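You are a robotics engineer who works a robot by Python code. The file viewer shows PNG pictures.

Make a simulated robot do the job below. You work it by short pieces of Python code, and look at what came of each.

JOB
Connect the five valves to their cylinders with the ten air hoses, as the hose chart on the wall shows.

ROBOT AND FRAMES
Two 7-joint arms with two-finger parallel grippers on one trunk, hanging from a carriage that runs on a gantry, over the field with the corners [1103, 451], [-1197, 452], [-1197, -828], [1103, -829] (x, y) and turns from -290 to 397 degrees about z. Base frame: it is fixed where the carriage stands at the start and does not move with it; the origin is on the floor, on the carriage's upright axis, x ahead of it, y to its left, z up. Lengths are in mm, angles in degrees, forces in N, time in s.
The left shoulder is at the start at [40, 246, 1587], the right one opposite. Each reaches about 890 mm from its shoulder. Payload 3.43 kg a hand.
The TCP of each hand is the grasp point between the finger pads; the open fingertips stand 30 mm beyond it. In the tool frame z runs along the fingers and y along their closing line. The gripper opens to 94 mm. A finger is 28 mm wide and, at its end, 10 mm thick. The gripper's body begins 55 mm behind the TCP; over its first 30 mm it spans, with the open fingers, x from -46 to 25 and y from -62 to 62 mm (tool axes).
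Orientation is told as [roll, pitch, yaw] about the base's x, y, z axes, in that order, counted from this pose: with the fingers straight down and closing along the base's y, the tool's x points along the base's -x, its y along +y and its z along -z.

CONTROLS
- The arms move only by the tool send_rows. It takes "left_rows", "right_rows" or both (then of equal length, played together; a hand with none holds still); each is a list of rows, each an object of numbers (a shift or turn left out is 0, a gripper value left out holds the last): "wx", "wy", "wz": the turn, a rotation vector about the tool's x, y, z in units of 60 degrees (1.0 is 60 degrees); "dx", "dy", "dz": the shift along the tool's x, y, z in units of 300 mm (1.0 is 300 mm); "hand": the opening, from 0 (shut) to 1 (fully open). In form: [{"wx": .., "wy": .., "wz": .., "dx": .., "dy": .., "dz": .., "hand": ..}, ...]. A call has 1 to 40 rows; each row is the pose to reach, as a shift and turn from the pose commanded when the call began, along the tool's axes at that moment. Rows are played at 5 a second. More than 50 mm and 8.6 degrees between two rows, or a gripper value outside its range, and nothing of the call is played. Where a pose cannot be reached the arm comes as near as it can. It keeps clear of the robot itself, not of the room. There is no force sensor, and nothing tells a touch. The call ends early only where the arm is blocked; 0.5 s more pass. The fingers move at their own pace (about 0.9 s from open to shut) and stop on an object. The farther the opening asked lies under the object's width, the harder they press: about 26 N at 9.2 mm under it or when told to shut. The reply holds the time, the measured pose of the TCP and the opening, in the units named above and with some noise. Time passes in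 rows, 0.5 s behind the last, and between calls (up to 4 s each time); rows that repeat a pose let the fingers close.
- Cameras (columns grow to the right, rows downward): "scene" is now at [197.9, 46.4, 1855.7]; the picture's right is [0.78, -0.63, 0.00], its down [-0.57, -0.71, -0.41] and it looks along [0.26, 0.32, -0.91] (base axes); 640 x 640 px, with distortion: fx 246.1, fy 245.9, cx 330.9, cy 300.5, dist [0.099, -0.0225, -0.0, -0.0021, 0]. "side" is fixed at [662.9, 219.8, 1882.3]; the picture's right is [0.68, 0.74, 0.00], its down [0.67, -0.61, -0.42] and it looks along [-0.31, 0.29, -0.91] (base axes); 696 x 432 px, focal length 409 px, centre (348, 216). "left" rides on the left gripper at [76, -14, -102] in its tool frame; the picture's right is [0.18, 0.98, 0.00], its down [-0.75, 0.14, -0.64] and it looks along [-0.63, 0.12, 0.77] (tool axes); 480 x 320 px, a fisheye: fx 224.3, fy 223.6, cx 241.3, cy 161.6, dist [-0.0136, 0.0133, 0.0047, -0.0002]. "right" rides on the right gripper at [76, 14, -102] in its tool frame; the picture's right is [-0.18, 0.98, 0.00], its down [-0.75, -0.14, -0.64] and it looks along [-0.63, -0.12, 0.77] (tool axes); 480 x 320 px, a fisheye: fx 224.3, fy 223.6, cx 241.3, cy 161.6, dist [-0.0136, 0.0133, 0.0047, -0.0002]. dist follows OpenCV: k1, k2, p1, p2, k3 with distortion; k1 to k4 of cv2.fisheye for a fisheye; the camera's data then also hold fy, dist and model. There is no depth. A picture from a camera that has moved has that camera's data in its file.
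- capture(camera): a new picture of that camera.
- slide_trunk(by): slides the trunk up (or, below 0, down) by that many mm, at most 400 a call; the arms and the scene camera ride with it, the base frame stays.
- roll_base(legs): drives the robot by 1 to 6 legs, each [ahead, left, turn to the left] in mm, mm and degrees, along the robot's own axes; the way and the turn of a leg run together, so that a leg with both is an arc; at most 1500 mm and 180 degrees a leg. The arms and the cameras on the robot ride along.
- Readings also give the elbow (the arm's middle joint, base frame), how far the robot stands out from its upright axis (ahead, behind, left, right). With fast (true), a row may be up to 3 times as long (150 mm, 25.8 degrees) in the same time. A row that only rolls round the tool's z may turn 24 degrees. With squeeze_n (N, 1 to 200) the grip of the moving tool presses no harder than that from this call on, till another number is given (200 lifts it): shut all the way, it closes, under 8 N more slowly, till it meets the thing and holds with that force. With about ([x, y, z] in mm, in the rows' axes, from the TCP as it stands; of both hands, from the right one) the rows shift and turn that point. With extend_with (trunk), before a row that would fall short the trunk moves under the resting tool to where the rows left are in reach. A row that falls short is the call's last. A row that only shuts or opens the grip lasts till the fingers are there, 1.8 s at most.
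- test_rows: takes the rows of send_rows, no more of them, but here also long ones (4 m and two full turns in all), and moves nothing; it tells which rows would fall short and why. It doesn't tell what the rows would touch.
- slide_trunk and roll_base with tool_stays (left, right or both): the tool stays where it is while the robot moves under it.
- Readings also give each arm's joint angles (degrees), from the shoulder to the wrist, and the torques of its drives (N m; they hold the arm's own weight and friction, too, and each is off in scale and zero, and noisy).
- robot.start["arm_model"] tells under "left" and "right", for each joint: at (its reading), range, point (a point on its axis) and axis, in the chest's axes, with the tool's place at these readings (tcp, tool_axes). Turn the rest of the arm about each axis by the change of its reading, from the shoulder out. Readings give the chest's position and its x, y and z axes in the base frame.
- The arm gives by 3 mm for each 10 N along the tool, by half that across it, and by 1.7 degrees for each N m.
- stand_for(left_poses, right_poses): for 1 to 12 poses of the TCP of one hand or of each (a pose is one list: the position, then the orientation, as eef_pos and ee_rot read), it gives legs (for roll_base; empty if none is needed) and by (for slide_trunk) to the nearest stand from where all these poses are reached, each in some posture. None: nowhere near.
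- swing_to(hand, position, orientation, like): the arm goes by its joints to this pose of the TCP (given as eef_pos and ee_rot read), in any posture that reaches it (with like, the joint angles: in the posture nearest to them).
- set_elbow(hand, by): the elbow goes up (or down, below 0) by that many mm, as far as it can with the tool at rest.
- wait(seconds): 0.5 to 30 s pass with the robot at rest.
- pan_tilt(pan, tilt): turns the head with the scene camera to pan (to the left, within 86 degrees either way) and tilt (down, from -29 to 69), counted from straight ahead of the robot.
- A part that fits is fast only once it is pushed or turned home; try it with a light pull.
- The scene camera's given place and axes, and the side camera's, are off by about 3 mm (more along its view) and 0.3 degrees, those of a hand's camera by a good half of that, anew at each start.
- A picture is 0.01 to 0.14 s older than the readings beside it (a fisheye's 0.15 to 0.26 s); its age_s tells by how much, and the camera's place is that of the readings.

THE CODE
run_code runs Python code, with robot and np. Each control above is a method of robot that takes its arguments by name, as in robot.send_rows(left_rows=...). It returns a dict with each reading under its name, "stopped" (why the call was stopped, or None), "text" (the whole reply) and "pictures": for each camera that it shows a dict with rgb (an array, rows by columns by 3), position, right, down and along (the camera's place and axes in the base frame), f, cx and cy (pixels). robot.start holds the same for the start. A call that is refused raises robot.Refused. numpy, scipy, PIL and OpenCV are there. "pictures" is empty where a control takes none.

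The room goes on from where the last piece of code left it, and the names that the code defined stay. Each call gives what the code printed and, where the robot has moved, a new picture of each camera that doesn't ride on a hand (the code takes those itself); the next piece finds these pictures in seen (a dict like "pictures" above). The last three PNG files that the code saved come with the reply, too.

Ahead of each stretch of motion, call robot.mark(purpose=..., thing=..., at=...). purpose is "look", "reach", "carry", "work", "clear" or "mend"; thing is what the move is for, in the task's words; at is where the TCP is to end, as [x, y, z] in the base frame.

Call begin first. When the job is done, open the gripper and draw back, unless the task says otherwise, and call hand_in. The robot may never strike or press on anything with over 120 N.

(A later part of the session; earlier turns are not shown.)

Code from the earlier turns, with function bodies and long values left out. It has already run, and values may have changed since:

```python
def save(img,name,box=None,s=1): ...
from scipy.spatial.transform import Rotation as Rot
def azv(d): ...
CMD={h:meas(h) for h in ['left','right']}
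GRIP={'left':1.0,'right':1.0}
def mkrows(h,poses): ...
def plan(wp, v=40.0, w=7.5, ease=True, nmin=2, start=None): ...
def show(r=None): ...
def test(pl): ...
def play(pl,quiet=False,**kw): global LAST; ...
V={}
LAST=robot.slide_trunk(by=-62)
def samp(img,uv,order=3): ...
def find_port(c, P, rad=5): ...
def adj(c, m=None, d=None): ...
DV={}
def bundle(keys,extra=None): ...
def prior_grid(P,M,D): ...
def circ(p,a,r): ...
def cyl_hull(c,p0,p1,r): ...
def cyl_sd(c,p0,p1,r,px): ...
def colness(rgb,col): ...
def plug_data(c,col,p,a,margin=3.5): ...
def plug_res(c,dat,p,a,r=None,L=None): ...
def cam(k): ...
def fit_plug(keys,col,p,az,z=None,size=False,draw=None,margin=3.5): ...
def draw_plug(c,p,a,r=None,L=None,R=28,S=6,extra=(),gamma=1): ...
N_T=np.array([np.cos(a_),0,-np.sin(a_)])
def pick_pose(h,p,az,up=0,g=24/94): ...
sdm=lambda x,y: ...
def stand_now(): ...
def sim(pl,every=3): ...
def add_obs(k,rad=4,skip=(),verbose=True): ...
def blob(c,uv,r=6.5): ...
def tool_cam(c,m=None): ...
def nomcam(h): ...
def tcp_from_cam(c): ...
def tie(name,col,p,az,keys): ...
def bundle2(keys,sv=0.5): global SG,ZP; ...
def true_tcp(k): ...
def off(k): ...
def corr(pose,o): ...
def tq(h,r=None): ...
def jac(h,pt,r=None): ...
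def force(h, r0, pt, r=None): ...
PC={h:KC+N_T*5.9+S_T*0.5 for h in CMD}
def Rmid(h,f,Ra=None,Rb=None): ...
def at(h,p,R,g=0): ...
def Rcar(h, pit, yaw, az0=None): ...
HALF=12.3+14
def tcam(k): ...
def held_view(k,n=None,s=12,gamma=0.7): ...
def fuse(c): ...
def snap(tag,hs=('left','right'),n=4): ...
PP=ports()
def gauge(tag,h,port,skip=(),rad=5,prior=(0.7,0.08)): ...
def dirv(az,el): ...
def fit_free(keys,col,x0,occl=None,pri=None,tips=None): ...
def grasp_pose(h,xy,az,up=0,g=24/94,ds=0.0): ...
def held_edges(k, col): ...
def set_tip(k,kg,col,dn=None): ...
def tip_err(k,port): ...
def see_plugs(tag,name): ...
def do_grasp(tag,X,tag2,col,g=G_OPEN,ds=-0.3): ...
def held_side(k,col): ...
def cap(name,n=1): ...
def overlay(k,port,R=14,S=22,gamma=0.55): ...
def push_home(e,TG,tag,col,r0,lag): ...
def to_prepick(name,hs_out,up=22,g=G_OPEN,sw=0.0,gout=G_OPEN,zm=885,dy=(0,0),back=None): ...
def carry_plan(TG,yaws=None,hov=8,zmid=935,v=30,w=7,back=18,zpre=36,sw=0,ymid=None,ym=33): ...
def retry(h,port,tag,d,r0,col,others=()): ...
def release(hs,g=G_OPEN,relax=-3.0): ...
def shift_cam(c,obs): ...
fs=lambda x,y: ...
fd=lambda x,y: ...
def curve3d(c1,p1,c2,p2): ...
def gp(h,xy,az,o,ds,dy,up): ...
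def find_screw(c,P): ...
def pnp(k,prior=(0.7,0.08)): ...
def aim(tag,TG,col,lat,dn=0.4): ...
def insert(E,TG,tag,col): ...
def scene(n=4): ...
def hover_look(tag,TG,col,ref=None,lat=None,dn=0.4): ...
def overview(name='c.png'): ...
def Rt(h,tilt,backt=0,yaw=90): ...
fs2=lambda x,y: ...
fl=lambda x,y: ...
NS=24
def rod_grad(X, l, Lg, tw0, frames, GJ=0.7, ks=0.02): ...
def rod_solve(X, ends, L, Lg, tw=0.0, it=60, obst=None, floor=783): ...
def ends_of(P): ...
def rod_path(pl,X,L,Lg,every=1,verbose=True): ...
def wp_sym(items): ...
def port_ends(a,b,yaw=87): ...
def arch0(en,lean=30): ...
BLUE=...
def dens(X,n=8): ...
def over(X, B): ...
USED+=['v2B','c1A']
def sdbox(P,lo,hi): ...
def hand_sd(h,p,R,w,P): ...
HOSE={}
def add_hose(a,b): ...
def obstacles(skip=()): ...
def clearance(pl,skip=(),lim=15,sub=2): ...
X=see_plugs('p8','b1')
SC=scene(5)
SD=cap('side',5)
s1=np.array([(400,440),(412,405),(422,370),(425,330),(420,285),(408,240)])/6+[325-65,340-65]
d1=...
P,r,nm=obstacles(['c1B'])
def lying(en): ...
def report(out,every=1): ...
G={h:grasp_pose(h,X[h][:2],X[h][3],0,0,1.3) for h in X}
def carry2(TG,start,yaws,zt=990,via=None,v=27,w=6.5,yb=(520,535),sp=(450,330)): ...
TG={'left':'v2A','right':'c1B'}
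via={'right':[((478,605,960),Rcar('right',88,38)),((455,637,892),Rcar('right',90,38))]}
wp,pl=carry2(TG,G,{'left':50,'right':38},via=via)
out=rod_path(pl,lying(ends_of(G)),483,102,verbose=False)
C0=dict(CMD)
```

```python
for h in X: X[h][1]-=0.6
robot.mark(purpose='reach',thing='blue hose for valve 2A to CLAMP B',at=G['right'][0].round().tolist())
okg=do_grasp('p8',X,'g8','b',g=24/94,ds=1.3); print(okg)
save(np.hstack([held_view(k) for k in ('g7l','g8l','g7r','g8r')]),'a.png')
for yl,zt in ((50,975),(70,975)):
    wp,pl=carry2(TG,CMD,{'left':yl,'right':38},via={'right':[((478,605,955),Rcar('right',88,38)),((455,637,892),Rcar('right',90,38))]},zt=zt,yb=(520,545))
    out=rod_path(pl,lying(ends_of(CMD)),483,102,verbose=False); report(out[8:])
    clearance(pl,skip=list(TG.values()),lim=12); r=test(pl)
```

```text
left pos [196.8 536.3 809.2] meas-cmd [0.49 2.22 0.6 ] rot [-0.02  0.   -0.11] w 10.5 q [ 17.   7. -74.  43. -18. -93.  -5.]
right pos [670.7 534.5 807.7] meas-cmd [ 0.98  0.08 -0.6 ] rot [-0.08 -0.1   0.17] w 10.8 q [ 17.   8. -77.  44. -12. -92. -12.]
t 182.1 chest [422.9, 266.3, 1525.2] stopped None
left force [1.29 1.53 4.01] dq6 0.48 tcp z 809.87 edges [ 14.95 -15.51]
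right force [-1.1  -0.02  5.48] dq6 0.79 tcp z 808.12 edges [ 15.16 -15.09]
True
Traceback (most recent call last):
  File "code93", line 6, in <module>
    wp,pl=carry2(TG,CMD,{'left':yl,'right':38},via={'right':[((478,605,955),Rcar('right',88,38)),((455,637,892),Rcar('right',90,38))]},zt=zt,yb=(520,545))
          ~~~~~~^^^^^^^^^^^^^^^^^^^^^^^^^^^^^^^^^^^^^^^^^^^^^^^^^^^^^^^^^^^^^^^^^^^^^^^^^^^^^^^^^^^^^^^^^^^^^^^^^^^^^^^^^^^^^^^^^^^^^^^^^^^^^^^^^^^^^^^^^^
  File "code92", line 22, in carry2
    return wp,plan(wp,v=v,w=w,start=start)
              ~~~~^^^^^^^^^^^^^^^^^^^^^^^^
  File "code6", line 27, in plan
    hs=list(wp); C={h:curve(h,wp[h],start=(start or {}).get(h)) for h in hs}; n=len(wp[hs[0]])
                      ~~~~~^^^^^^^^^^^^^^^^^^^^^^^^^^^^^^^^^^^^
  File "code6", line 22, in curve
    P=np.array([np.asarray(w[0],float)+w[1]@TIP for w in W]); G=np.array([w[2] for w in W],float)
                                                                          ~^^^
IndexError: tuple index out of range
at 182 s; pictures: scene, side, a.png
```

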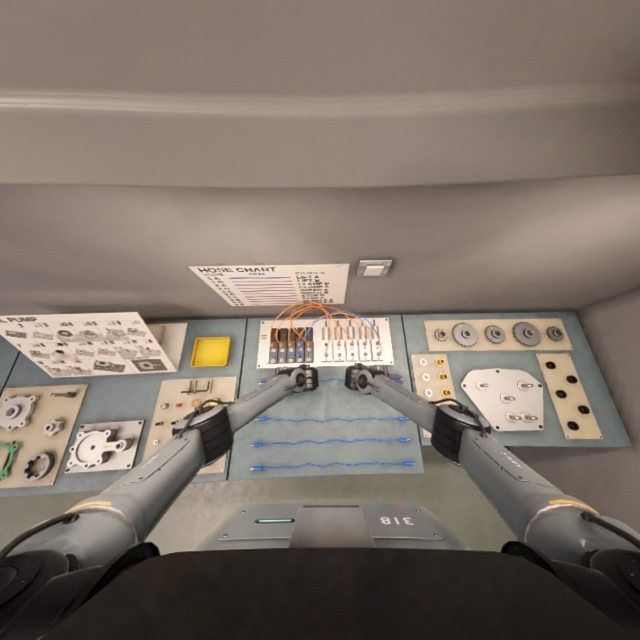

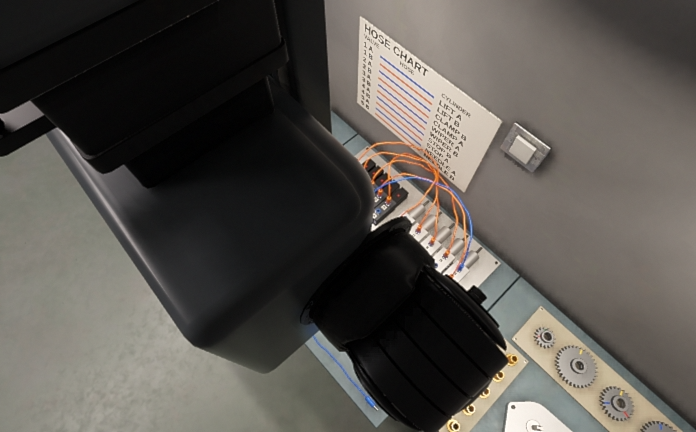

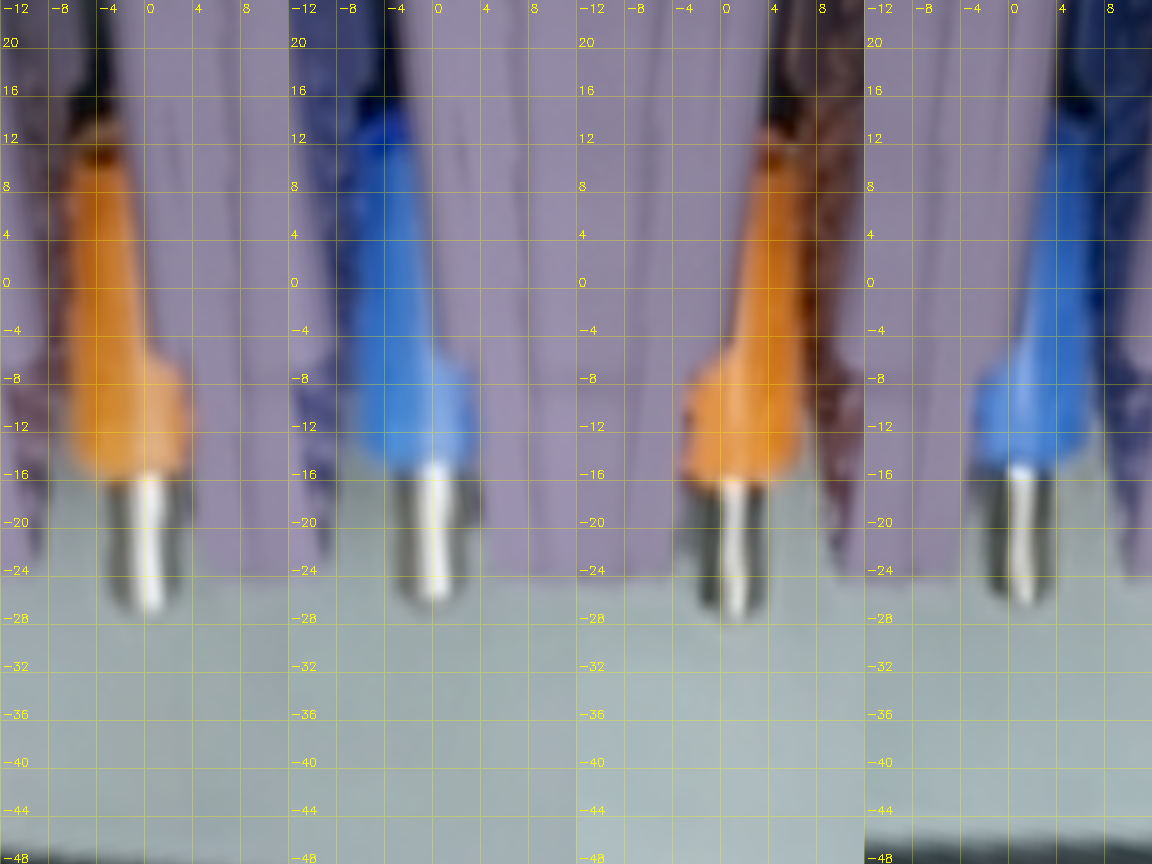

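```python
def now(): return {h:(CMD[h][0],CMD[h][1],GRIP[h]) for h in CMD}
for yl,zt in ((50,975),(70,975)):
    wp,pl=carry2(TG,now(),{'left':yl,'right':38},via={'right':[((478,605,955),Rcar('right',88,38)),((455,637,892),Rcar('right',90,38))]},zt=zt,yb=(520,545))
    out=rod_path(pl,lying(ends_of(CMD)),483,102,verbose=False); report(out[8:])
    clearance(pl,skip=list(TG.values()),lim=12); r=test(pl)
```

```text
0 [191. 529. 911.] [630. 529. 911.] mid [410. 578. 864.] []
1 [190. 530. 925.] [620. 529. 925.] mid [405. 592. 884.] []
2 [191. 532. 941.] [605. 531. 941.] mid [398. 610. 905.] []
3 [193. 535. 956.] [588. 534. 956.] mid [390. 630. 927.] []
4 [196. 538. 970.] [568. 537. 970.] mid [381. 649. 951.] []
5 [200. 542. 981.] [548. 542. 981.] mid [372. 667. 975.] []
6 [205. 548. 986.] [527. 548. 986.] mid [364. 683. 997.] []
7 [209. 565. 982.] [509. 563. 984.] mid [ 358.  703. 1012.] []
8 [213. 586. 973.] [493. 583. 978.] mid [ 353.  725. 1021.] []
9 [219. 605. 961.] [479. 603. 969.] mid [ 348.  746. 1021.] []
10 [227. 613. 944.] [470. 616. 949.] mid [ 345.  761. 1005.] []
11 [235. 618. 926.] [464. 625. 925.] mid [344. 771. 984.] []
12 [242. 623. 909.] [455. 637. 904.] mid [338. 782. 963.] [('v3Bc4B', [379.0, 774.0, 965.0], 11), ('v5Bc3B', [372.0, 777.0, 964.0], -9), ('v4Ac5B', [424.0, 735.0, 970.0], 5)]
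13 [245. 626. 897.] [437. 652. 893.] mid [320. 795. 948.] [('v3Bc4B', [386.0, 776.0, 954.0], 0), ('v5Bc3B', [378.0, 782.0, 952.0], -23), ('v1Bc2B', [296.0, 787.0, 949.0], 1), ('v1Bc2B', [340.0, 795.0, 948.0], 0), ('v4Bc5A', [413.0, 743.0, 957.0], 2), ('v4Ac5B', [419.0, 732.0, 957.0], -8), ('v2Bc1A', [434.0, 678.0, 940.0], -4), ('v2Bc1A', [435.0, 674.0, 937.0], -7)]
14 [246. 627. 890.] [421. 663. 889.] mid [301. 799. 947.] [('v3Bc4B', [379.0, 774.0, 955.0], 1), ('v5Bc3B', [375.0, 778.0, 954.0], -20), ('v1Bc2B', [341.0, 797.0, 949.0], 1), ('v4Bc5A', [403.0, 739.0, 956.0], 0), ('v4Ac5B', [409.0, 725.0, 954.0], -14)]
15 [246. 627. 889.] [416. 667. 889.] mid [293. 799. 950.] [('v3Bc4B', [375.0, 772.0, 957.0], 4), ('v5Bc3B', [372.0, 775.0, 957.0], -16), ('v1Bc2B', [335.0, 797.0, 953.0], 5), ('v4Bc5A', [399.0, 737.0, 956.0], 2), ('v4Ac5B', [405.0, 723.0, 953.0], -16)]
left []
right [((-1.3, 23, [421.0, 640.0, 917.0]), ('finger', 'hose v2Bc1A')), ((8.3, 21, [466.0, 667.0, 863.0]), ('tip', 'plug c2B')), ((10.2, 23, [416.0, 627.0, 863.0]), ('tip', 'plug c1A'))]
24 rows: every row is in reach
0 [191. 529. 912.] [629. 529. 912.] mid [410. 579. 866.] []
1 [190. 530. 926.] [618. 529. 926.] mid [404. 593. 885.] []
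2 [191. 532. 942.] [604. 531. 942.] mid [397. 612. 907.] []
3 [193. 535. 957.] [586. 534. 957.] mid [389. 631. 929.] []
4 [196. 538. 970.] [568. 537. 970.] mid [380. 649. 952.] []
5 [199. 542. 980.] [550. 541. 980.] mid [372. 665. 974.] []
6 [203. 547. 986.] [532. 546. 986.] mid [365. 678. 992.] []
7 [207. 554. 985.] [518. 554. 986.] mid [ 359.  692. 1004.] []
8 [212. 567. 981.] [506. 566. 983.] mid [ 355.  707. 1013.] []
9 [218. 582. 974.] [494. 582. 978.] mid [ 352.  724. 1019.] []
10 [226. 599. 962.] [480. 602. 969.] mid [ 347.  745. 1020.] []
11 [234. 609. 945.] [470. 616. 950.] mid [ 344.  760. 1004.] []
12 [239. 616. 927.] [465. 625. 926.] mid [342. 770. 984.] []
13 [243. 621. 909.] [456. 636. 905.] mid [335. 781. 963.] [('v3Bc4B', [379.0, 772.0, 964.0], 11), ('v5Bc3B', [372.0, 775.0, 964.0], -10), ('v4Ac5B', [422.0, 735.0, 969.0], 4)]
14 [245. 625. 897.] [437. 652. 894.] mid [316. 794. 948.] [('v3Bc4B', [382.0, 775.0, 953.0], -1), ('v5Bc3B', [376.0, 779.0, 952.0], -23), ('v1Bc2B', [265.0, 766.0, 954.0], 6), ('v1Bc2B', [270.0, 771.0, 953.0], 5), ('v1Bc2B', [282.0, 781.0, 951.0], 2), ('v1Bc2B', [316.0, 794.0, 948.0], 0), ('v4Bc5A', [410.0, 743.0, 957.0], 1), ('v4Ac5B', [417.0, 730.0, 957.0], -10), ('v2Bc1A', [433.0, 678.0, 940.0], -4), ('v2Bc1A', [435.0, 672.0, 935.0], -8)]
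15 [246. 627. 890.] [421. 663. 889.] mid [297. 799. 944.] [('v3Bc4B', [377.0, 772.0, 952.0], -1), ('v5Bc3B', [373.0, 776.0, 952.0], -22), ('v1Bc2B', [337.0, 797.0, 946.0], -2), ('v4Bc5A', [400.0, 740.0, 954.0], -1), ('v4Ac5B', [406.0, 726.0, 952.0], -16), ('v2Bc1A', [330.0, 798.0, 946.0], 11)]
16 [246. 627. 889.] [416. 667. 889.] mid [289. 799. 947.] [('v3Bc4B', [373.0, 770.0, 954.0], 1), ('v5Bc3B', [369.0, 774.0, 954.0], -18), ('v1Bc2B', [331.0, 797.0, 949.0], 1), ('v4Bc5A', [396.0, 737.0, 954.0], 0), ('v4Ac5B', [403.0, 722.0, 951.0], -18)]
left []
right [((-1.3, 24, [421.0, 640.0, 917.0]), ('finger', 'hose v2Bc1A')), ((8.4, 22, [466.0, 667.0, 863.0]), ('tip', 'plug c2B')), ((10.2, 24, [416.0, 627.0, 863.0]), ('tip', 'plug c1A'))]
25 rows: every row is in reach
at 182 s; pictures: scene, side
```

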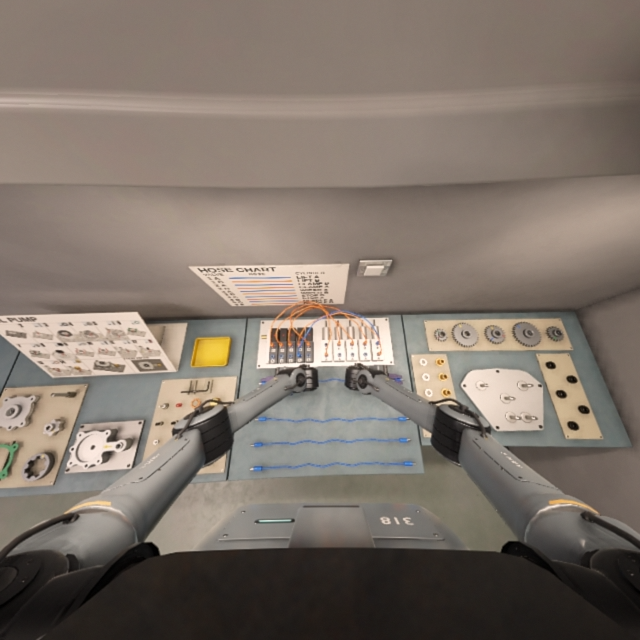

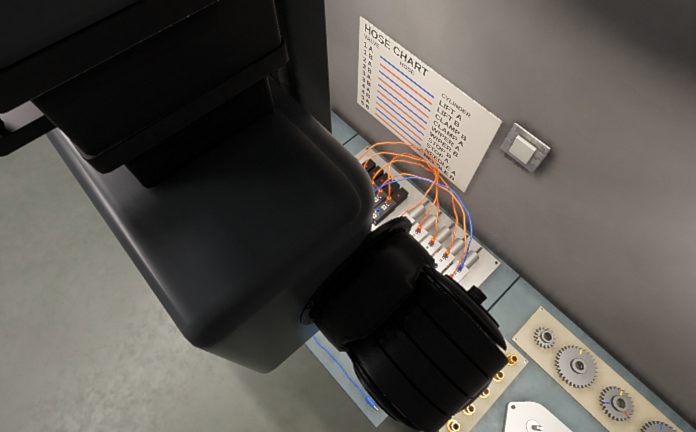

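```python
wp,pl=carry2(TG,now(),{'left':60,'right':38},via={'right':[((478,605,960),Rcar('right',88,38)),((455,637,892),Rcar('right',90,38))]},zt=985,yb=(515,535),v=25)
r=test(pl)
if 'every row' in r['text']:
    robot.mark(purpose='carry',thing='blue hose for valve 2A to CLAMP B',at=pl['right'][-1][0].round().tolist())
    play(pl)
    E=hover_look('h7',TG,'b','g8',lat={'left':0.2,'right':-0.7})
    overview()
```

```text
25 rows: left hand would fall short: row 14, 15, 16, 17, 18, 19, 20, 21, 22, 23, 24, 25 (row 14: the arm would meet the robot's body; short by 10.0 mm and 6.0 degrees; another posture of the arm reaches the last pose; with extend_with the robot looks for a place from which the rows are in reach)
at 182 s; pictures: scene, side
```

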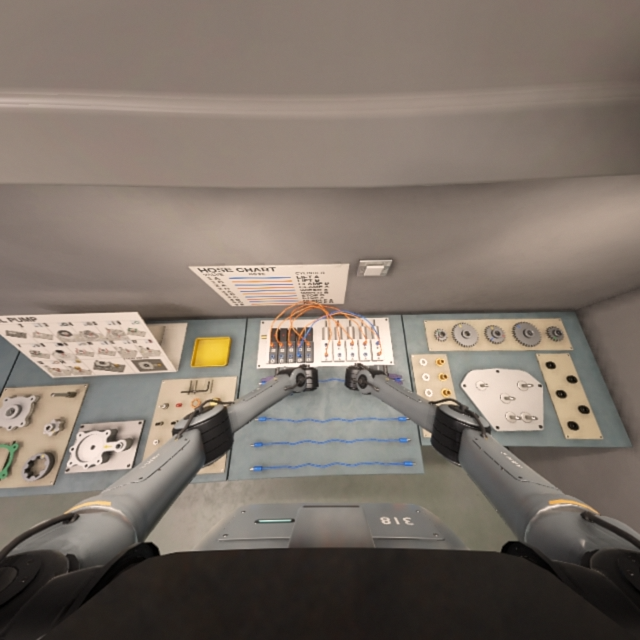

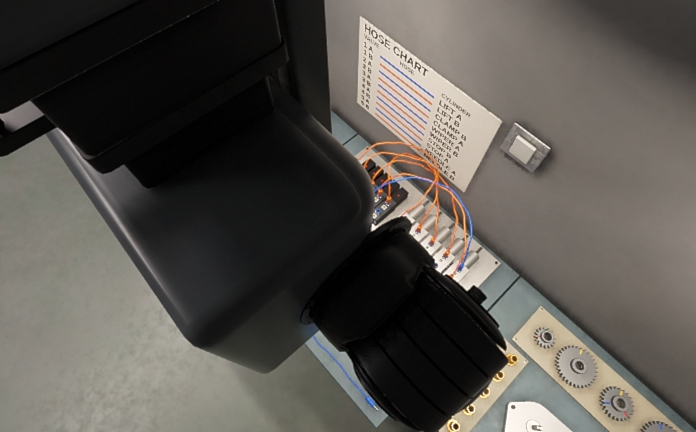

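```python
VIA={'right':[((478,605,960),Rcar('right',88,38)),((455,637,892),Rcar('right',90,38))]}
for yl,zt,yb in ((38,985,(520,550)),(50,985,(520,555)),(50,980,(520,548)),(60,980,(520,548)),(38,985,(515,535)),(50,992,(520,555))):
    wp,pl=carry2(TG,now(),{'left':yl,'right':38},via=VIA,zt=zt,yb=yb,v=25)
    out=rod_path(pl,lying(ends_of(CMD)),488,98,verbose=False)
    a=[min([(x[1],k) for k,B in HOSE.items() for x in over(X,B[1:-1])] or [(99,'')]) for X in out[:-5]]
    print(yl,zt,yb,min(a),end=' '); r=test(pl)
```

```text
38 985 (520, 550) (-9, 'v5Bc3B') 24 rows: left hand would fall short: row 14, 15, 16, 17, 18, 19, 20, 21, 22, 23, 24 (row 14: the arm would meet the robot's body; short by 10.0 mm and 6.0 degrees; another posture of the arm reaches the last pose; with extend_with the robot looks for a place from which the rows are in reach)
50 985 (520, 555) (-8, 'v5Bc3B') 24 rows: left hand would fall short: row 14, 15, 16, 17, 18, 19, 20, 21, 22, 23, 24 (row 14: the arm would meet the robot's body; short by 11.0 mm and 6.0 degrees; another posture of the arm reaches the last pose; with extend_with the robot looks for a place from which the rows are in reach)
50 980 (520, 548) (-7, 'v5Bc3B') 24 rows: left hand would fall short: row 13, 14, 15, 16, 17, 18, 19, 20, 21, 22, 23, 24 (row 13: the arm would meet the robot's body; short by 10.0 mm and 5.0 degrees; another posture of the arm reaches the last pose; with extend_with the robot looks for a place from which the rows are in reach)
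60 980 (520, 548) (-9, 'v5Bc3B') 25 rows: left hand would fall short: row 13, 14, 15, 16, 17, 18, 19, 20, 21, 22, 23, 24, 25 (row 13: the arm would meet the robot's body; short by 3.0 mm and 2.0 degrees; another posture of the arm reaches the last pose; with extend_with the robot looks for a place from which the rows are in reach)
38 985 (515, 535) (-8, 'v5Bc3B') 24 rows: left hand would fall short: row 13, 14, 15, 16, 17, 18, 19, 20, 21, 22, 23, 24 (row 13: the arm would meet the robot's body; short by 6.0 mm and 3.0 degrees; another posture of the arm reaches the last pose; with extend_with the robot looks for a place from which the rows are in reach)
50 992 (520, 555) (-7, 'v5Bc3B') 24 rows: left hand would fall short: row 14, 15, 16, 17, 18, 19, 20, 21, 22, 23, 24 (row 14: the arm would meet the robot's body; short by 5.0 mm and 3.0 degrees; another posture of the arm reaches the last pose; with extend_with the robot looks for a place from which the rows are in reach)
at 182 s; pictures: scene, side
```

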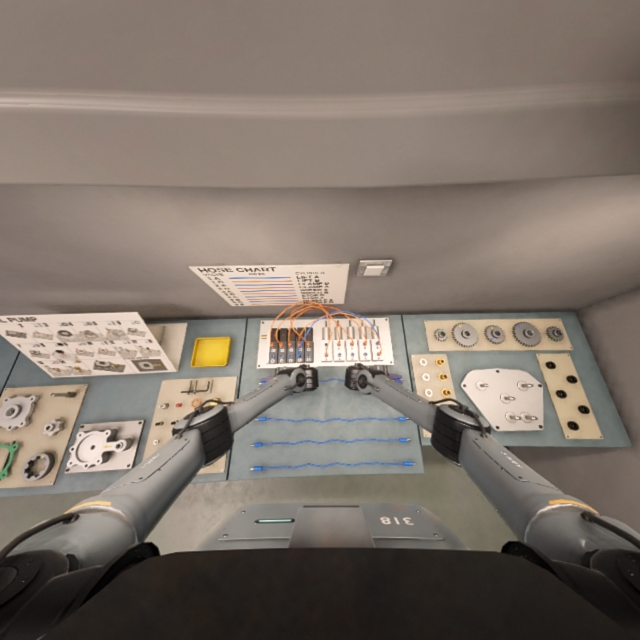

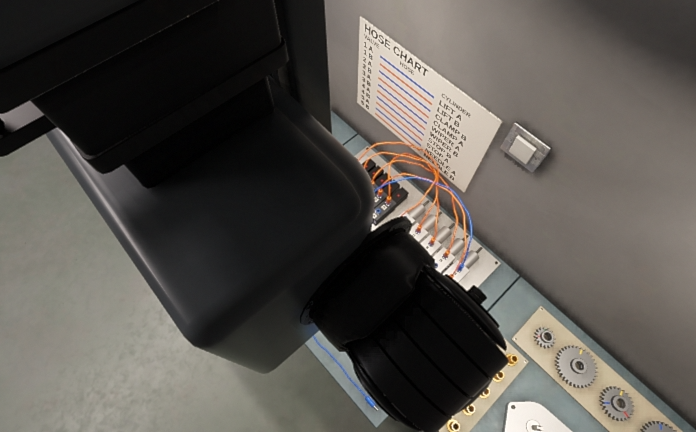

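```python
def carry3(TG,start,yaws,W,via=None,v=25,w=6.5):
    # W: list of (xl,xr,y,z,pitch,yaw_l,yaw_r)
    wp={}
    for h in TG:
        sg=1 if h=='left' else -1; yw=yaws[h]; R4=Rcar(h,88,yw*0.97); n4=R4@N_T; n4[2]=0; c0=start[h][0]+start[h][1]@PC[h]; P=PP[TG[h]]; i=0 if h=='left' else 1
        wp[h]=[at(h,c0+[sg*5,-2,30],Rcar(h,10,0))]+[at(h,[q[i],q[2],q[3]],Rcar(h,q[4],q[5+i])) for q in W]
        wp[h]+=[at(h,q,R_) for q,R_ in via[h]] if via and h in via else [at(h,P+n4*28+[-sg*8,0,HALF+78],R4),at(h,P+n4*6+[0,0,HALF+28],Rcar(h,90,yw))]
        wp[h].append(at(h,P+[0,0,HALF+8],Rcar(h,90,yw)))
    return wp,plan(wp,v=v,w=w,start=start)
def hose_margin(pl,L=488,Lg=98,cut=6):
    out=rod_path(pl,lying(ends_of(CMD)),L,Lg,verbose=False)
    a=[min([(x[1],k,i) for k,B in HOSE.items() for x in over(X,B[1:-1])] or [(99,'',i)]) for i,X in enumerate(out[:-cut])]
    return min(a),out
for yl,W in ((60,[(165,615,525,915,45,25,23),(165,500,540,980,72,50,34)]),
             (60,[(190,640,525,915,45,35,25),(205,540,540,980,68,55,36)]),
             (60,[(215,665,525,915,45,25,23),(235,570,540,980,72,50,34)]),
             (70,[(175,625,525,915,42,35,25),(175,510,540,980,66,60,36)]),
             (60,[(190,640,535,910,45,25,23),(200,535,560,972,72,50,34)])):
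    wp,pl=carry3(TG,now(),{'left':yl,'right':38},W,via=VIA)
    print(W,hose_margin(pl)[0],end=' '); r=robot.test_rows(**{h+'_rows':mkrows(h,pl[h]) for h in pl}); print(len(pl['left']),r['text'][:170])
```

```text
[(165, 615, 525, 915, 45, 25, 23), (165, 500, 540, 980, 72, 50, 34)] (11, 'v5Bc3B', 19) 26 left hand would fall short: row 14, 15, 16, 17, 18, 19, 20, 21, 22, 23, 24, 25, 26 (row 14: the arm would meet the robot's body; short by 10.0 mm and 6.0 degrees; another
[(190, 640, 525, 915, 45, 35, 25), (205, 540, 540, 980, 68, 55, 36)] (11, 'v5Bc3B', 19) 26 every row is in reach
[(215, 665, 525, 915, 45, 25, 23), (235, 570, 540, 980, 72, 50, 34)] (14, 'v5Bc3B', 19) 26 right hand would fall short: row 14, 15, 16, 17, 18, 19, 20, 21, 22, 23, 24 (row 14: the arm would meet the robot's body; short by 13.0 mm and 3.0 degrees; another postur
[(175, 625, 525, 915, 42, 35, 25), (175, 510, 540, 980, 66, 60, 36)] (13, 'v5Bc3B', 19) 26 left hand would fall short: row 16, 17, 18, 19, 20, 21, 22, 23, 24, 25, 26 (row 16: the arm would meet the robot's body; short by 4.0 mm and 6.0 degrees; another posture 
[(190, 640, 535, 910, 45, 25, 23), (200, 535, 560, 972, 72, 50, 34)] (5, 'v4Ac5B', 14) 25 every row is in reach
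at 182 s; pictures: scene, side
```

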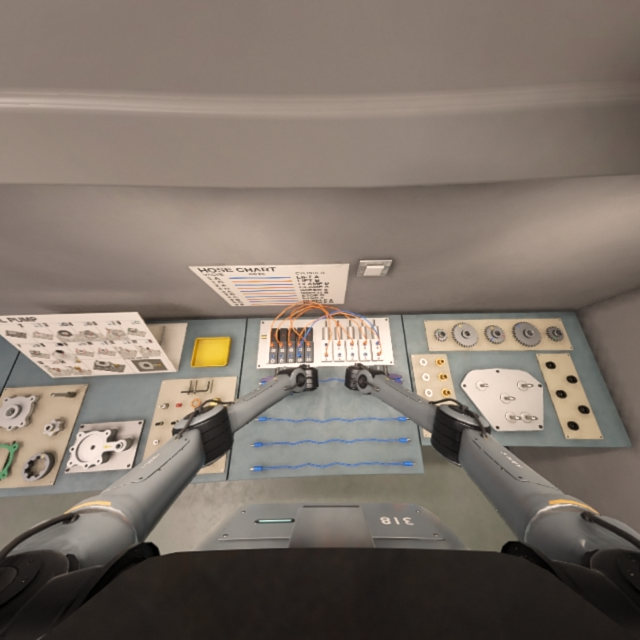

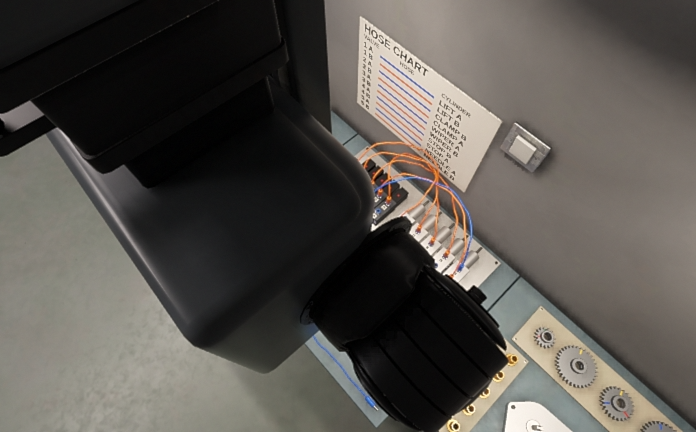

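```python
def reach(pl): return 'every row' in robot.test_rows(**{h+'_rows':mkrows(h,pl[h]) for h in pl})['text']
W=[(195,640,525,915,44,36,27),(210,540,543,980,66,56,38)]
Wp=[(195,640,520,922,44,36,27),(210,540,538,987,66,56,38)]
print('margin',reach(carry3(TG,now(),{'left':60,'right':38},Wp,via=VIA)[1]))
wp,pl=carry3(TG,now(),{'left':60,'right':38},W,via=VIA)
m,out=hose_margin(pl,cut=8); print(m); report(out[9:18]); clearance(pl,skip=list(TG.values()),lim=12)
if reach(pl) and m[0]>12:
    robot.mark(purpose='carry',thing='blue hose for valve 2A to CLAMP B',at=pl['right'][-1][0].round().tolist())
    r=play(pl)
    E=hover_look('h7',TG,'b','g8',lat={'left':0.2,'right':-0.7})
    overview()
```

```text
margin False
(9, 'v4Ac5B', 16)
0 [202. 530. 914.] [637. 529. 914.] mid [418. 582. 857.] []
1 [202. 531. 929.] [629. 529. 929.] mid [414. 594. 875.] []
2 [204. 533. 945.] [613. 531. 946.] mid [407. 611. 893.] []
3 [206. 536. 962.] [594. 534. 962.] mid [397. 630. 911.] []
4 [208. 539. 976.] [573. 538. 976.] mid [387. 648. 928.] []
5 [211. 544. 987.] [551. 542. 987.] mid [377. 666. 946.] []
6 [214. 550. 991.] [529. 549. 991.] mid [367. 685. 961.] [('v4Ac5B', [352.0, 684.0, 962.0], 10)]
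7 [216. 563. 986.] [513. 562. 989.] mid [361. 704. 972.] [('v4Ac5B', [373.0, 702.0, 973.0], 9)]
8 [218. 579. 978.] [499. 578. 985.] mid [356. 724. 982.] []
left []
right [((-1.3, 25, [421.0, 640.0, 917.0]), ('finger', 'hose v2Bc1A')), ((8.1, 23, [466.0, 667.0, 863.0]), ('tip', 'plug c2B')), ((10.1, 24, [416.0, 627.0, 863.0]), ('tip', 'plug c1A'))]
at 182 s; pictures: scene, side
```

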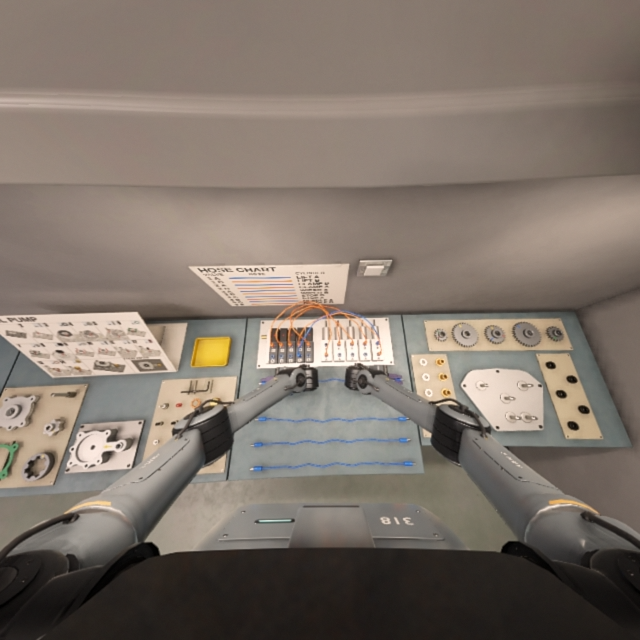

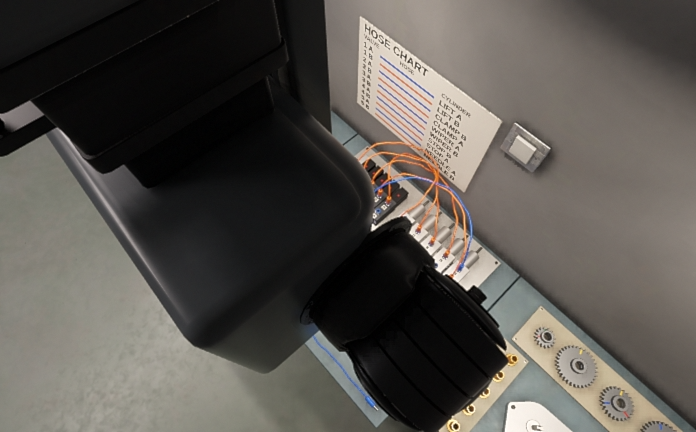

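```python
W=[(190,640,525,915,45,35,25),(205,540,540,980,68,55,36)]
wp,pl=carry3(TG,now(),{'left':60,'right':38},W,via=VIA)
m,out=hose_margin(pl,cut=8); print(m)
if reach(pl) and m[0]>10:
    robot.mark(purpose='carry',thing='blue hose for valve 2A to CLAMP B',at=pl['right'][-1][0].round().tolist())
    r=play(pl)
    E=hover_look('h7',TG,'b','g8',lat={'left':0.2,'right':-0.7})
    overview()
```

```text
(14, 'v4Ac5B', 16)
left pos [235.1 608.  892.9] meas-cmd [ 0.66  0.68 -0.95] rot [-0.08 -0.14 -0.01] w 10.5 q [-26.  -2.   7.  94. -26. -36. -14.]
right pos [436.4 651.8 893. ] meas-cmd [ 2.46 -1.17 -0.85] rot [ 0.   -0.13  0.24] w 10.7 q [ -9.  -3. -16.  79. -21. -42. -21.]
t 188.8 chest [423.6, 266.1, 1523.4] stopped None
h7l front 14.83 back -14.74 len 29.57 dn 0.40
  marks 4 rms 0.22 dv [-0.01  0.03 -1.41 -0.03 -0.01 -0.03] sd [0.24 0.34 0.31] tip-port [0.92 0.43 7.9 ]
h7r front 14.43 back -15.05 len 29.48 dn 0.40
  marks 5 rms 0.16 dv [ 0.41  0.94  0.52 -0.    0.01 -0.01] sd [0.18 0.27 0.32] tip-port [2.47 0.59 8.48]
left axis [ 0.18 -0.08] w 10.5
right axis [ 0.21 -0.  ] w 10.7
at 189 s; pictures: scene, side, a.png, b.png, c.png
```

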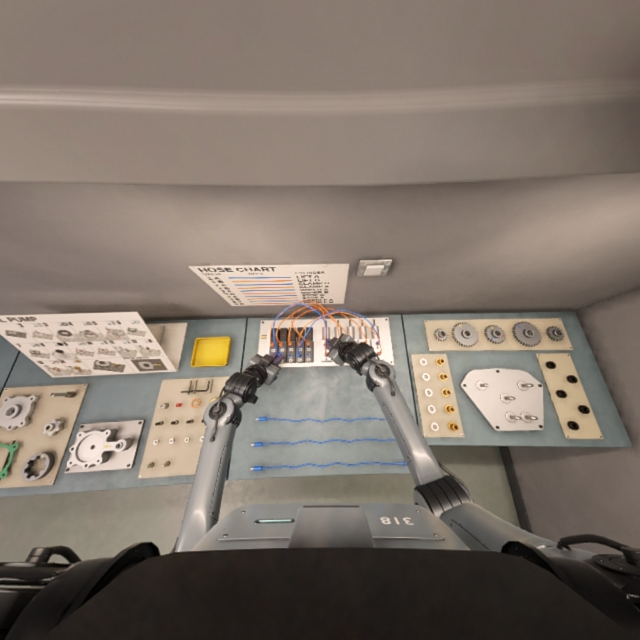

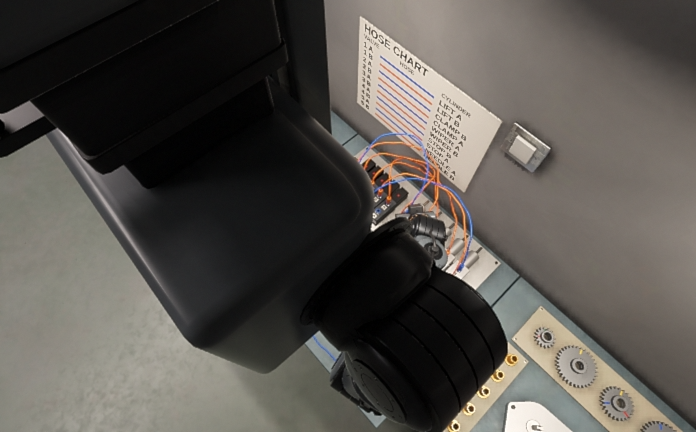

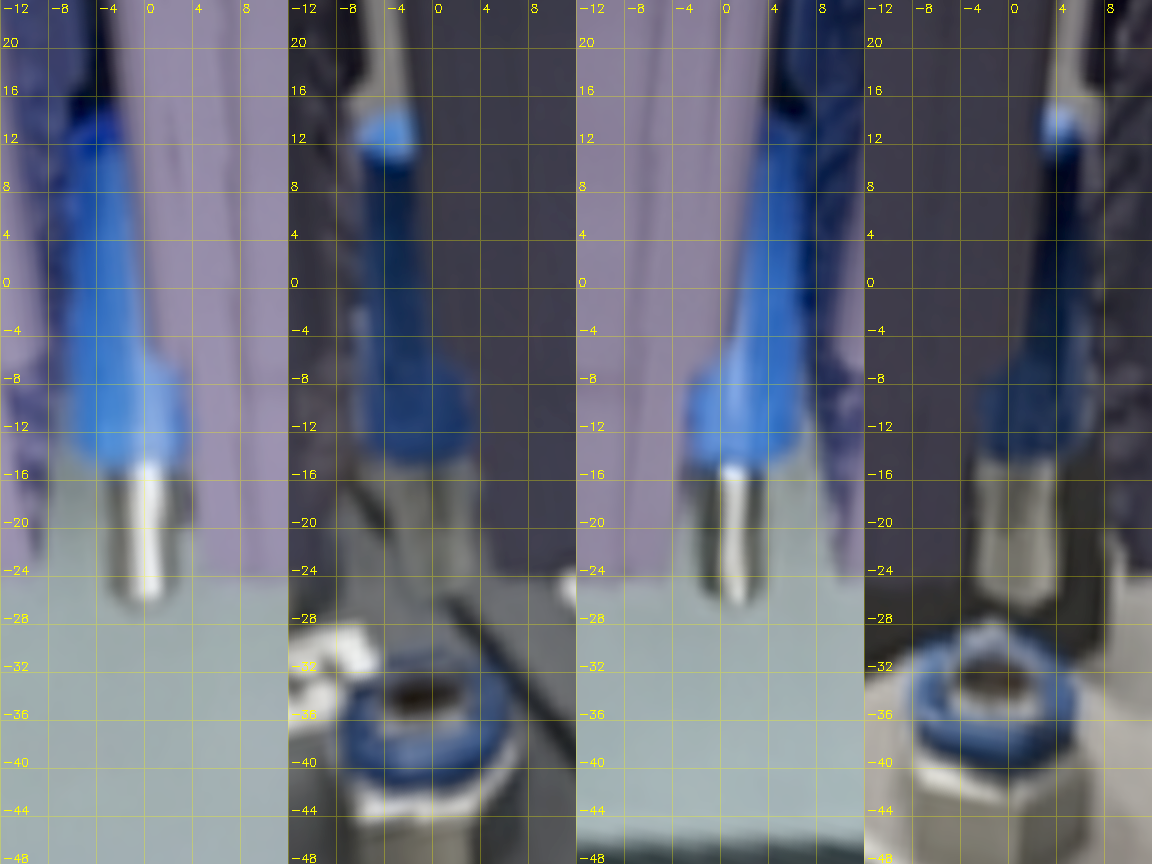

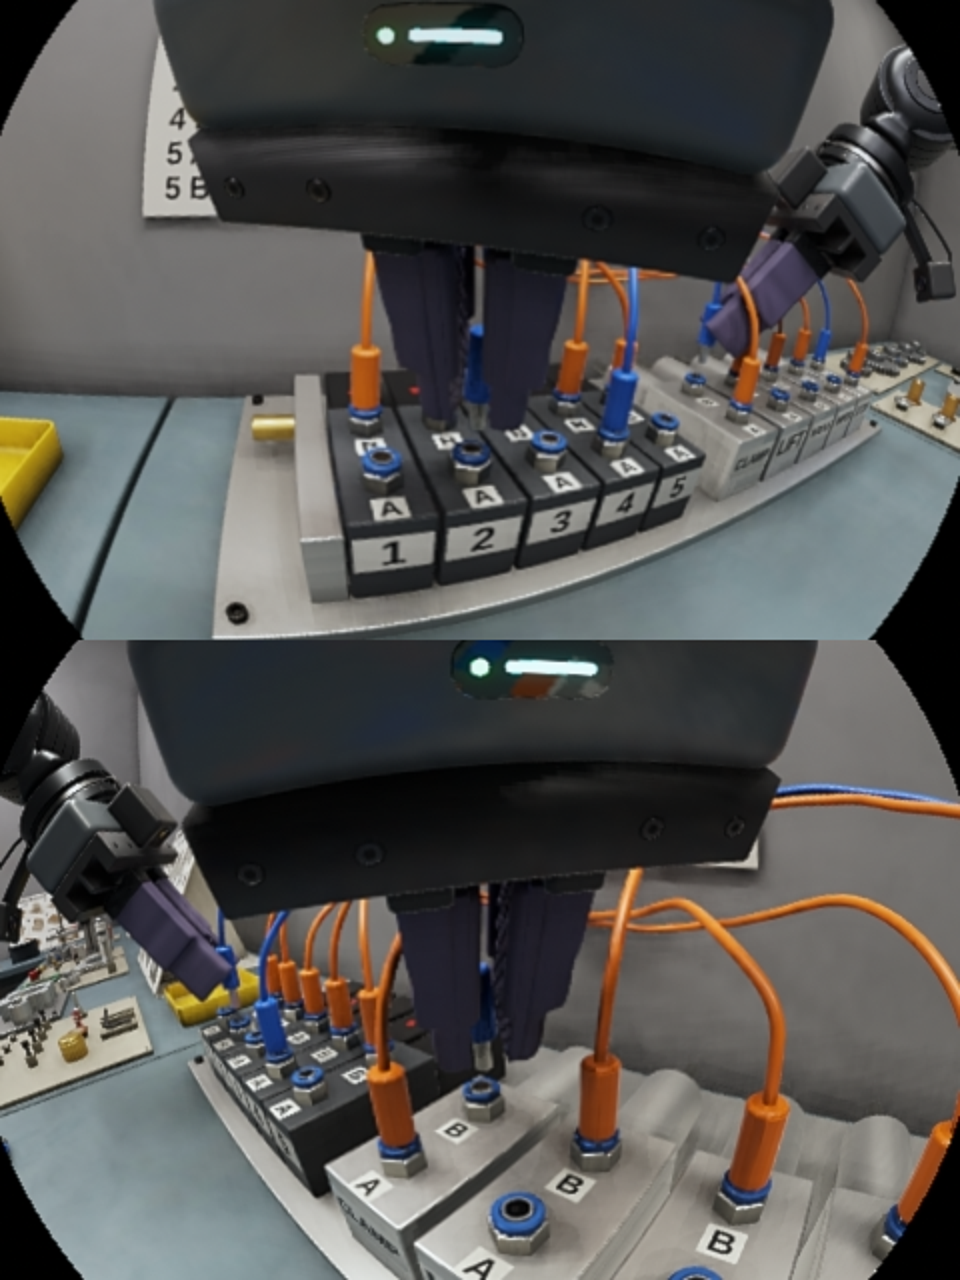

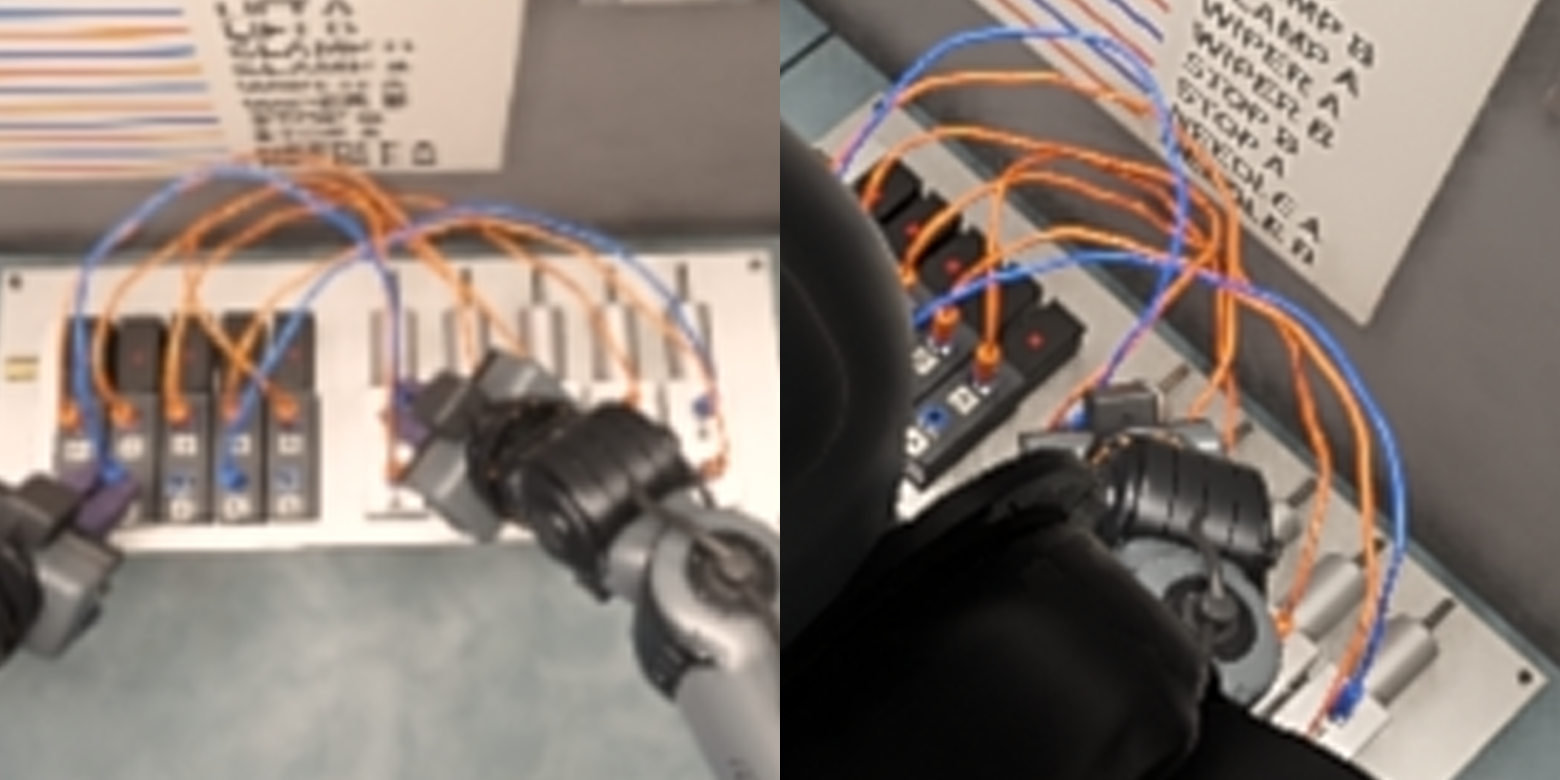

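```python
def near(E,TG,tag,col,lat,z=3.2,dn=0.4):
    play(plan({h:[(CMD[h][0]-E[h]+[0,0,z],CMD[h][1],0)] for h in E},v=4.5),True)
    E2=aim(tag,TG,col,lat,dn)
    save(np.hstack([overlay(tag+h[0],TG[h],R=16,S=18) for h in TG]),'a.png'); return E2
def enter(E,TG,tag,col,gain=1.0):
    hs=list(E); r0=LAST; e0={h:held_edges(tag+h[0],col) for h in hs}; sk=USED+list(TG.values())
    pl={}
    for h in hs:
        b=CMD[h][0]-E[h]*[gain,gain,1]; pl[h]=[(b+[0,0,z],CMD[h][1],0) for z in (E[h][2]-1.0,-0.5,-3.5,-5.5)]
    play(pl,True); e={}; ok=True
    for h in hs:
        F=force(h,r0,PP[TG[h]])[0]; e[h]=gauge(tag+'a',h,TG[h],sk); f=held_edges(tag+'a'+h[0],col); print('   F',F,'edges',np.round(f,2))
        ok&=(e[h][2]<-2.5) and abs(f[1]-e0[h][1])<0.8 and F[2]<14
    if ok: return push_home(e,TG,tag,col,r0,{h:float(np.clip(5.5+e[h][2],0.5,2.2)) for h in hs}),e
    show(); print('not in')
    save(np.hstack([overlay(tag+'a'+h[0],TG[h]) for h in hs]),'a.png')
    return False,e
robot.mark(purpose='work',thing='blue hose into valve 2A and CLAMP B',at=(CMD['right'][0]+[0,0,-21]).round().tolist())
lat={'left':-0.1,'right':-0.6}
E2=near(E,TG,'n7','b',lat)
```

```text
n7l front 14.84 back -14.52 len 29.36 dn 0.40
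  marks 4 rms 0.14 dv [ 0.77  0.93 -1.22 -0.01 -0.06  0.05] sd [0.25 0.27 0.26] tip-port [-0.22  1.36  3.63]
n7r front 14.51 back -15.03 len 29.55 dn 0.40
  marks 3 rms 0.12 dv [ 0.55 -0.35  0.57  0.    0.03  0.01] sd [0.18 0.26 0.33] tip-port [-1.09 -0.52  4.03]
at 190 s; pictures: scene, side, a.png
```

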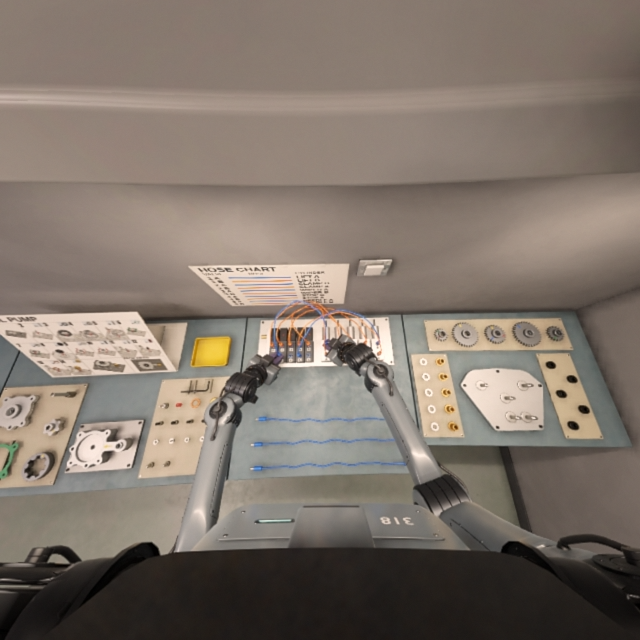

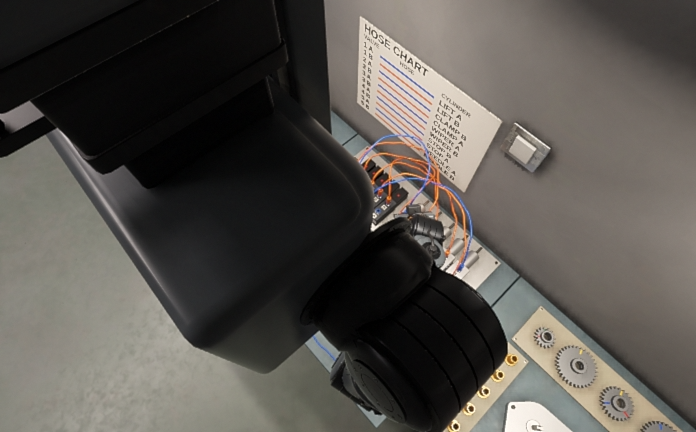

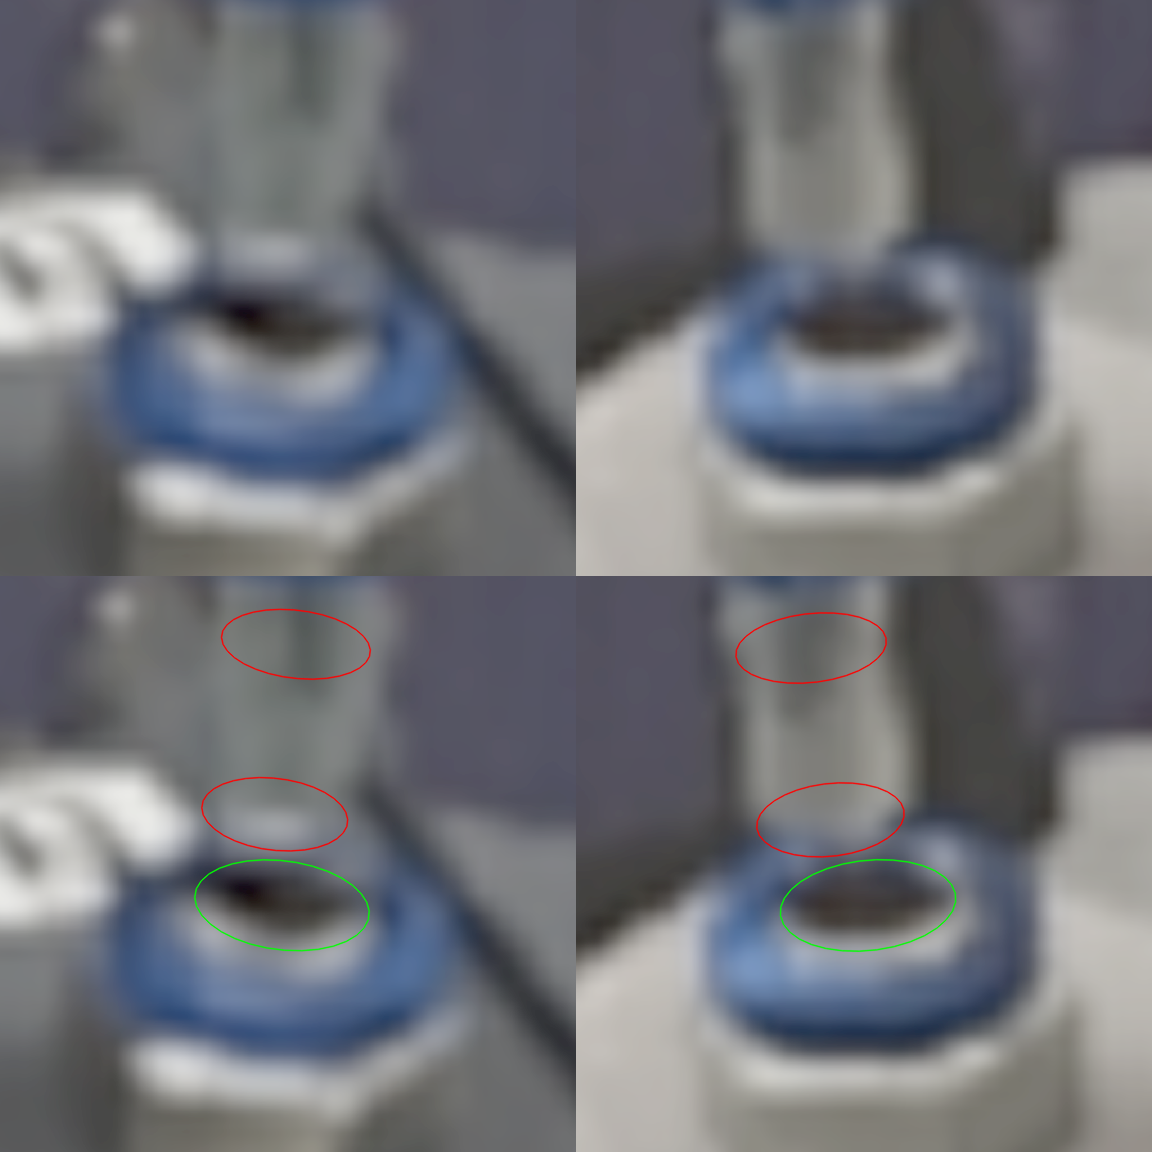

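```python
for k in ('h7l','n7l','h7r','n7r'):
    c=V[k]; h=c['hand']; print(k,'cmd',c['cmd'][0],'meas-cmd',np.array(c['read'][h+'_eef_pos'])-c['cmd'][0] if h+'_eef_pos' in c['read'] else None,'fused-cmd',c['tcp'][0]-c['cmd'][0],'true-cmd',true_tcp(k)[0]-c['cmd'][0],np.degrees(Rot.from_matrix(true_tcp(k)[1]@c['cmd'][1].T).as_rotvec()),DV[k])
```

```text
h7l cmd [234.44 607.32 893.85] meas-cmd [ 0.66  0.68 -0.95] fused-cmd [ 0.66  0.68 -0.95] true-cmd [ 1.14  0.75 -0.95] [-0.08 -0.18 -0.05] [-0.01  0.03 -1.41 -0.03 -0.01 -0.03]
n7l cmd [233.52 606.89 889.15] meas-cmd [-0.82  1.01 -0.75] fused-cmd [-0.82  1.01 -0.75] true-cmd [ 0.7   2.23 -0.52] [-0.06 -0.16  0.04] [ 0.77  0.93 -1.22 -0.01 -0.06  0.05]
h7r cmd [433.94 652.97 893.85] meas-cmd [ 2.46 -1.17 -0.85] fused-cmd [ 2.46 -1.17 -0.85] true-cmd [ 1.61  0.33 -0.7 ] [-0.   -0.21  0.17] [ 0.41  0.94  0.52 -0.    0.01 -0.01]
n7r cmd [431.48 652.38 888.57] meas-cmd [ 0.22  0.32 -0.37] fused-cmd [ 0.22  0.32 -0.37] true-cmd [ 0.63 -0.    0.23] [-0.11 -0.18  0.26] [ 0.55 -0.35  0.57  0.    0.03  0.01]
at 190 s; pictures: none, as the robot has not moved
```

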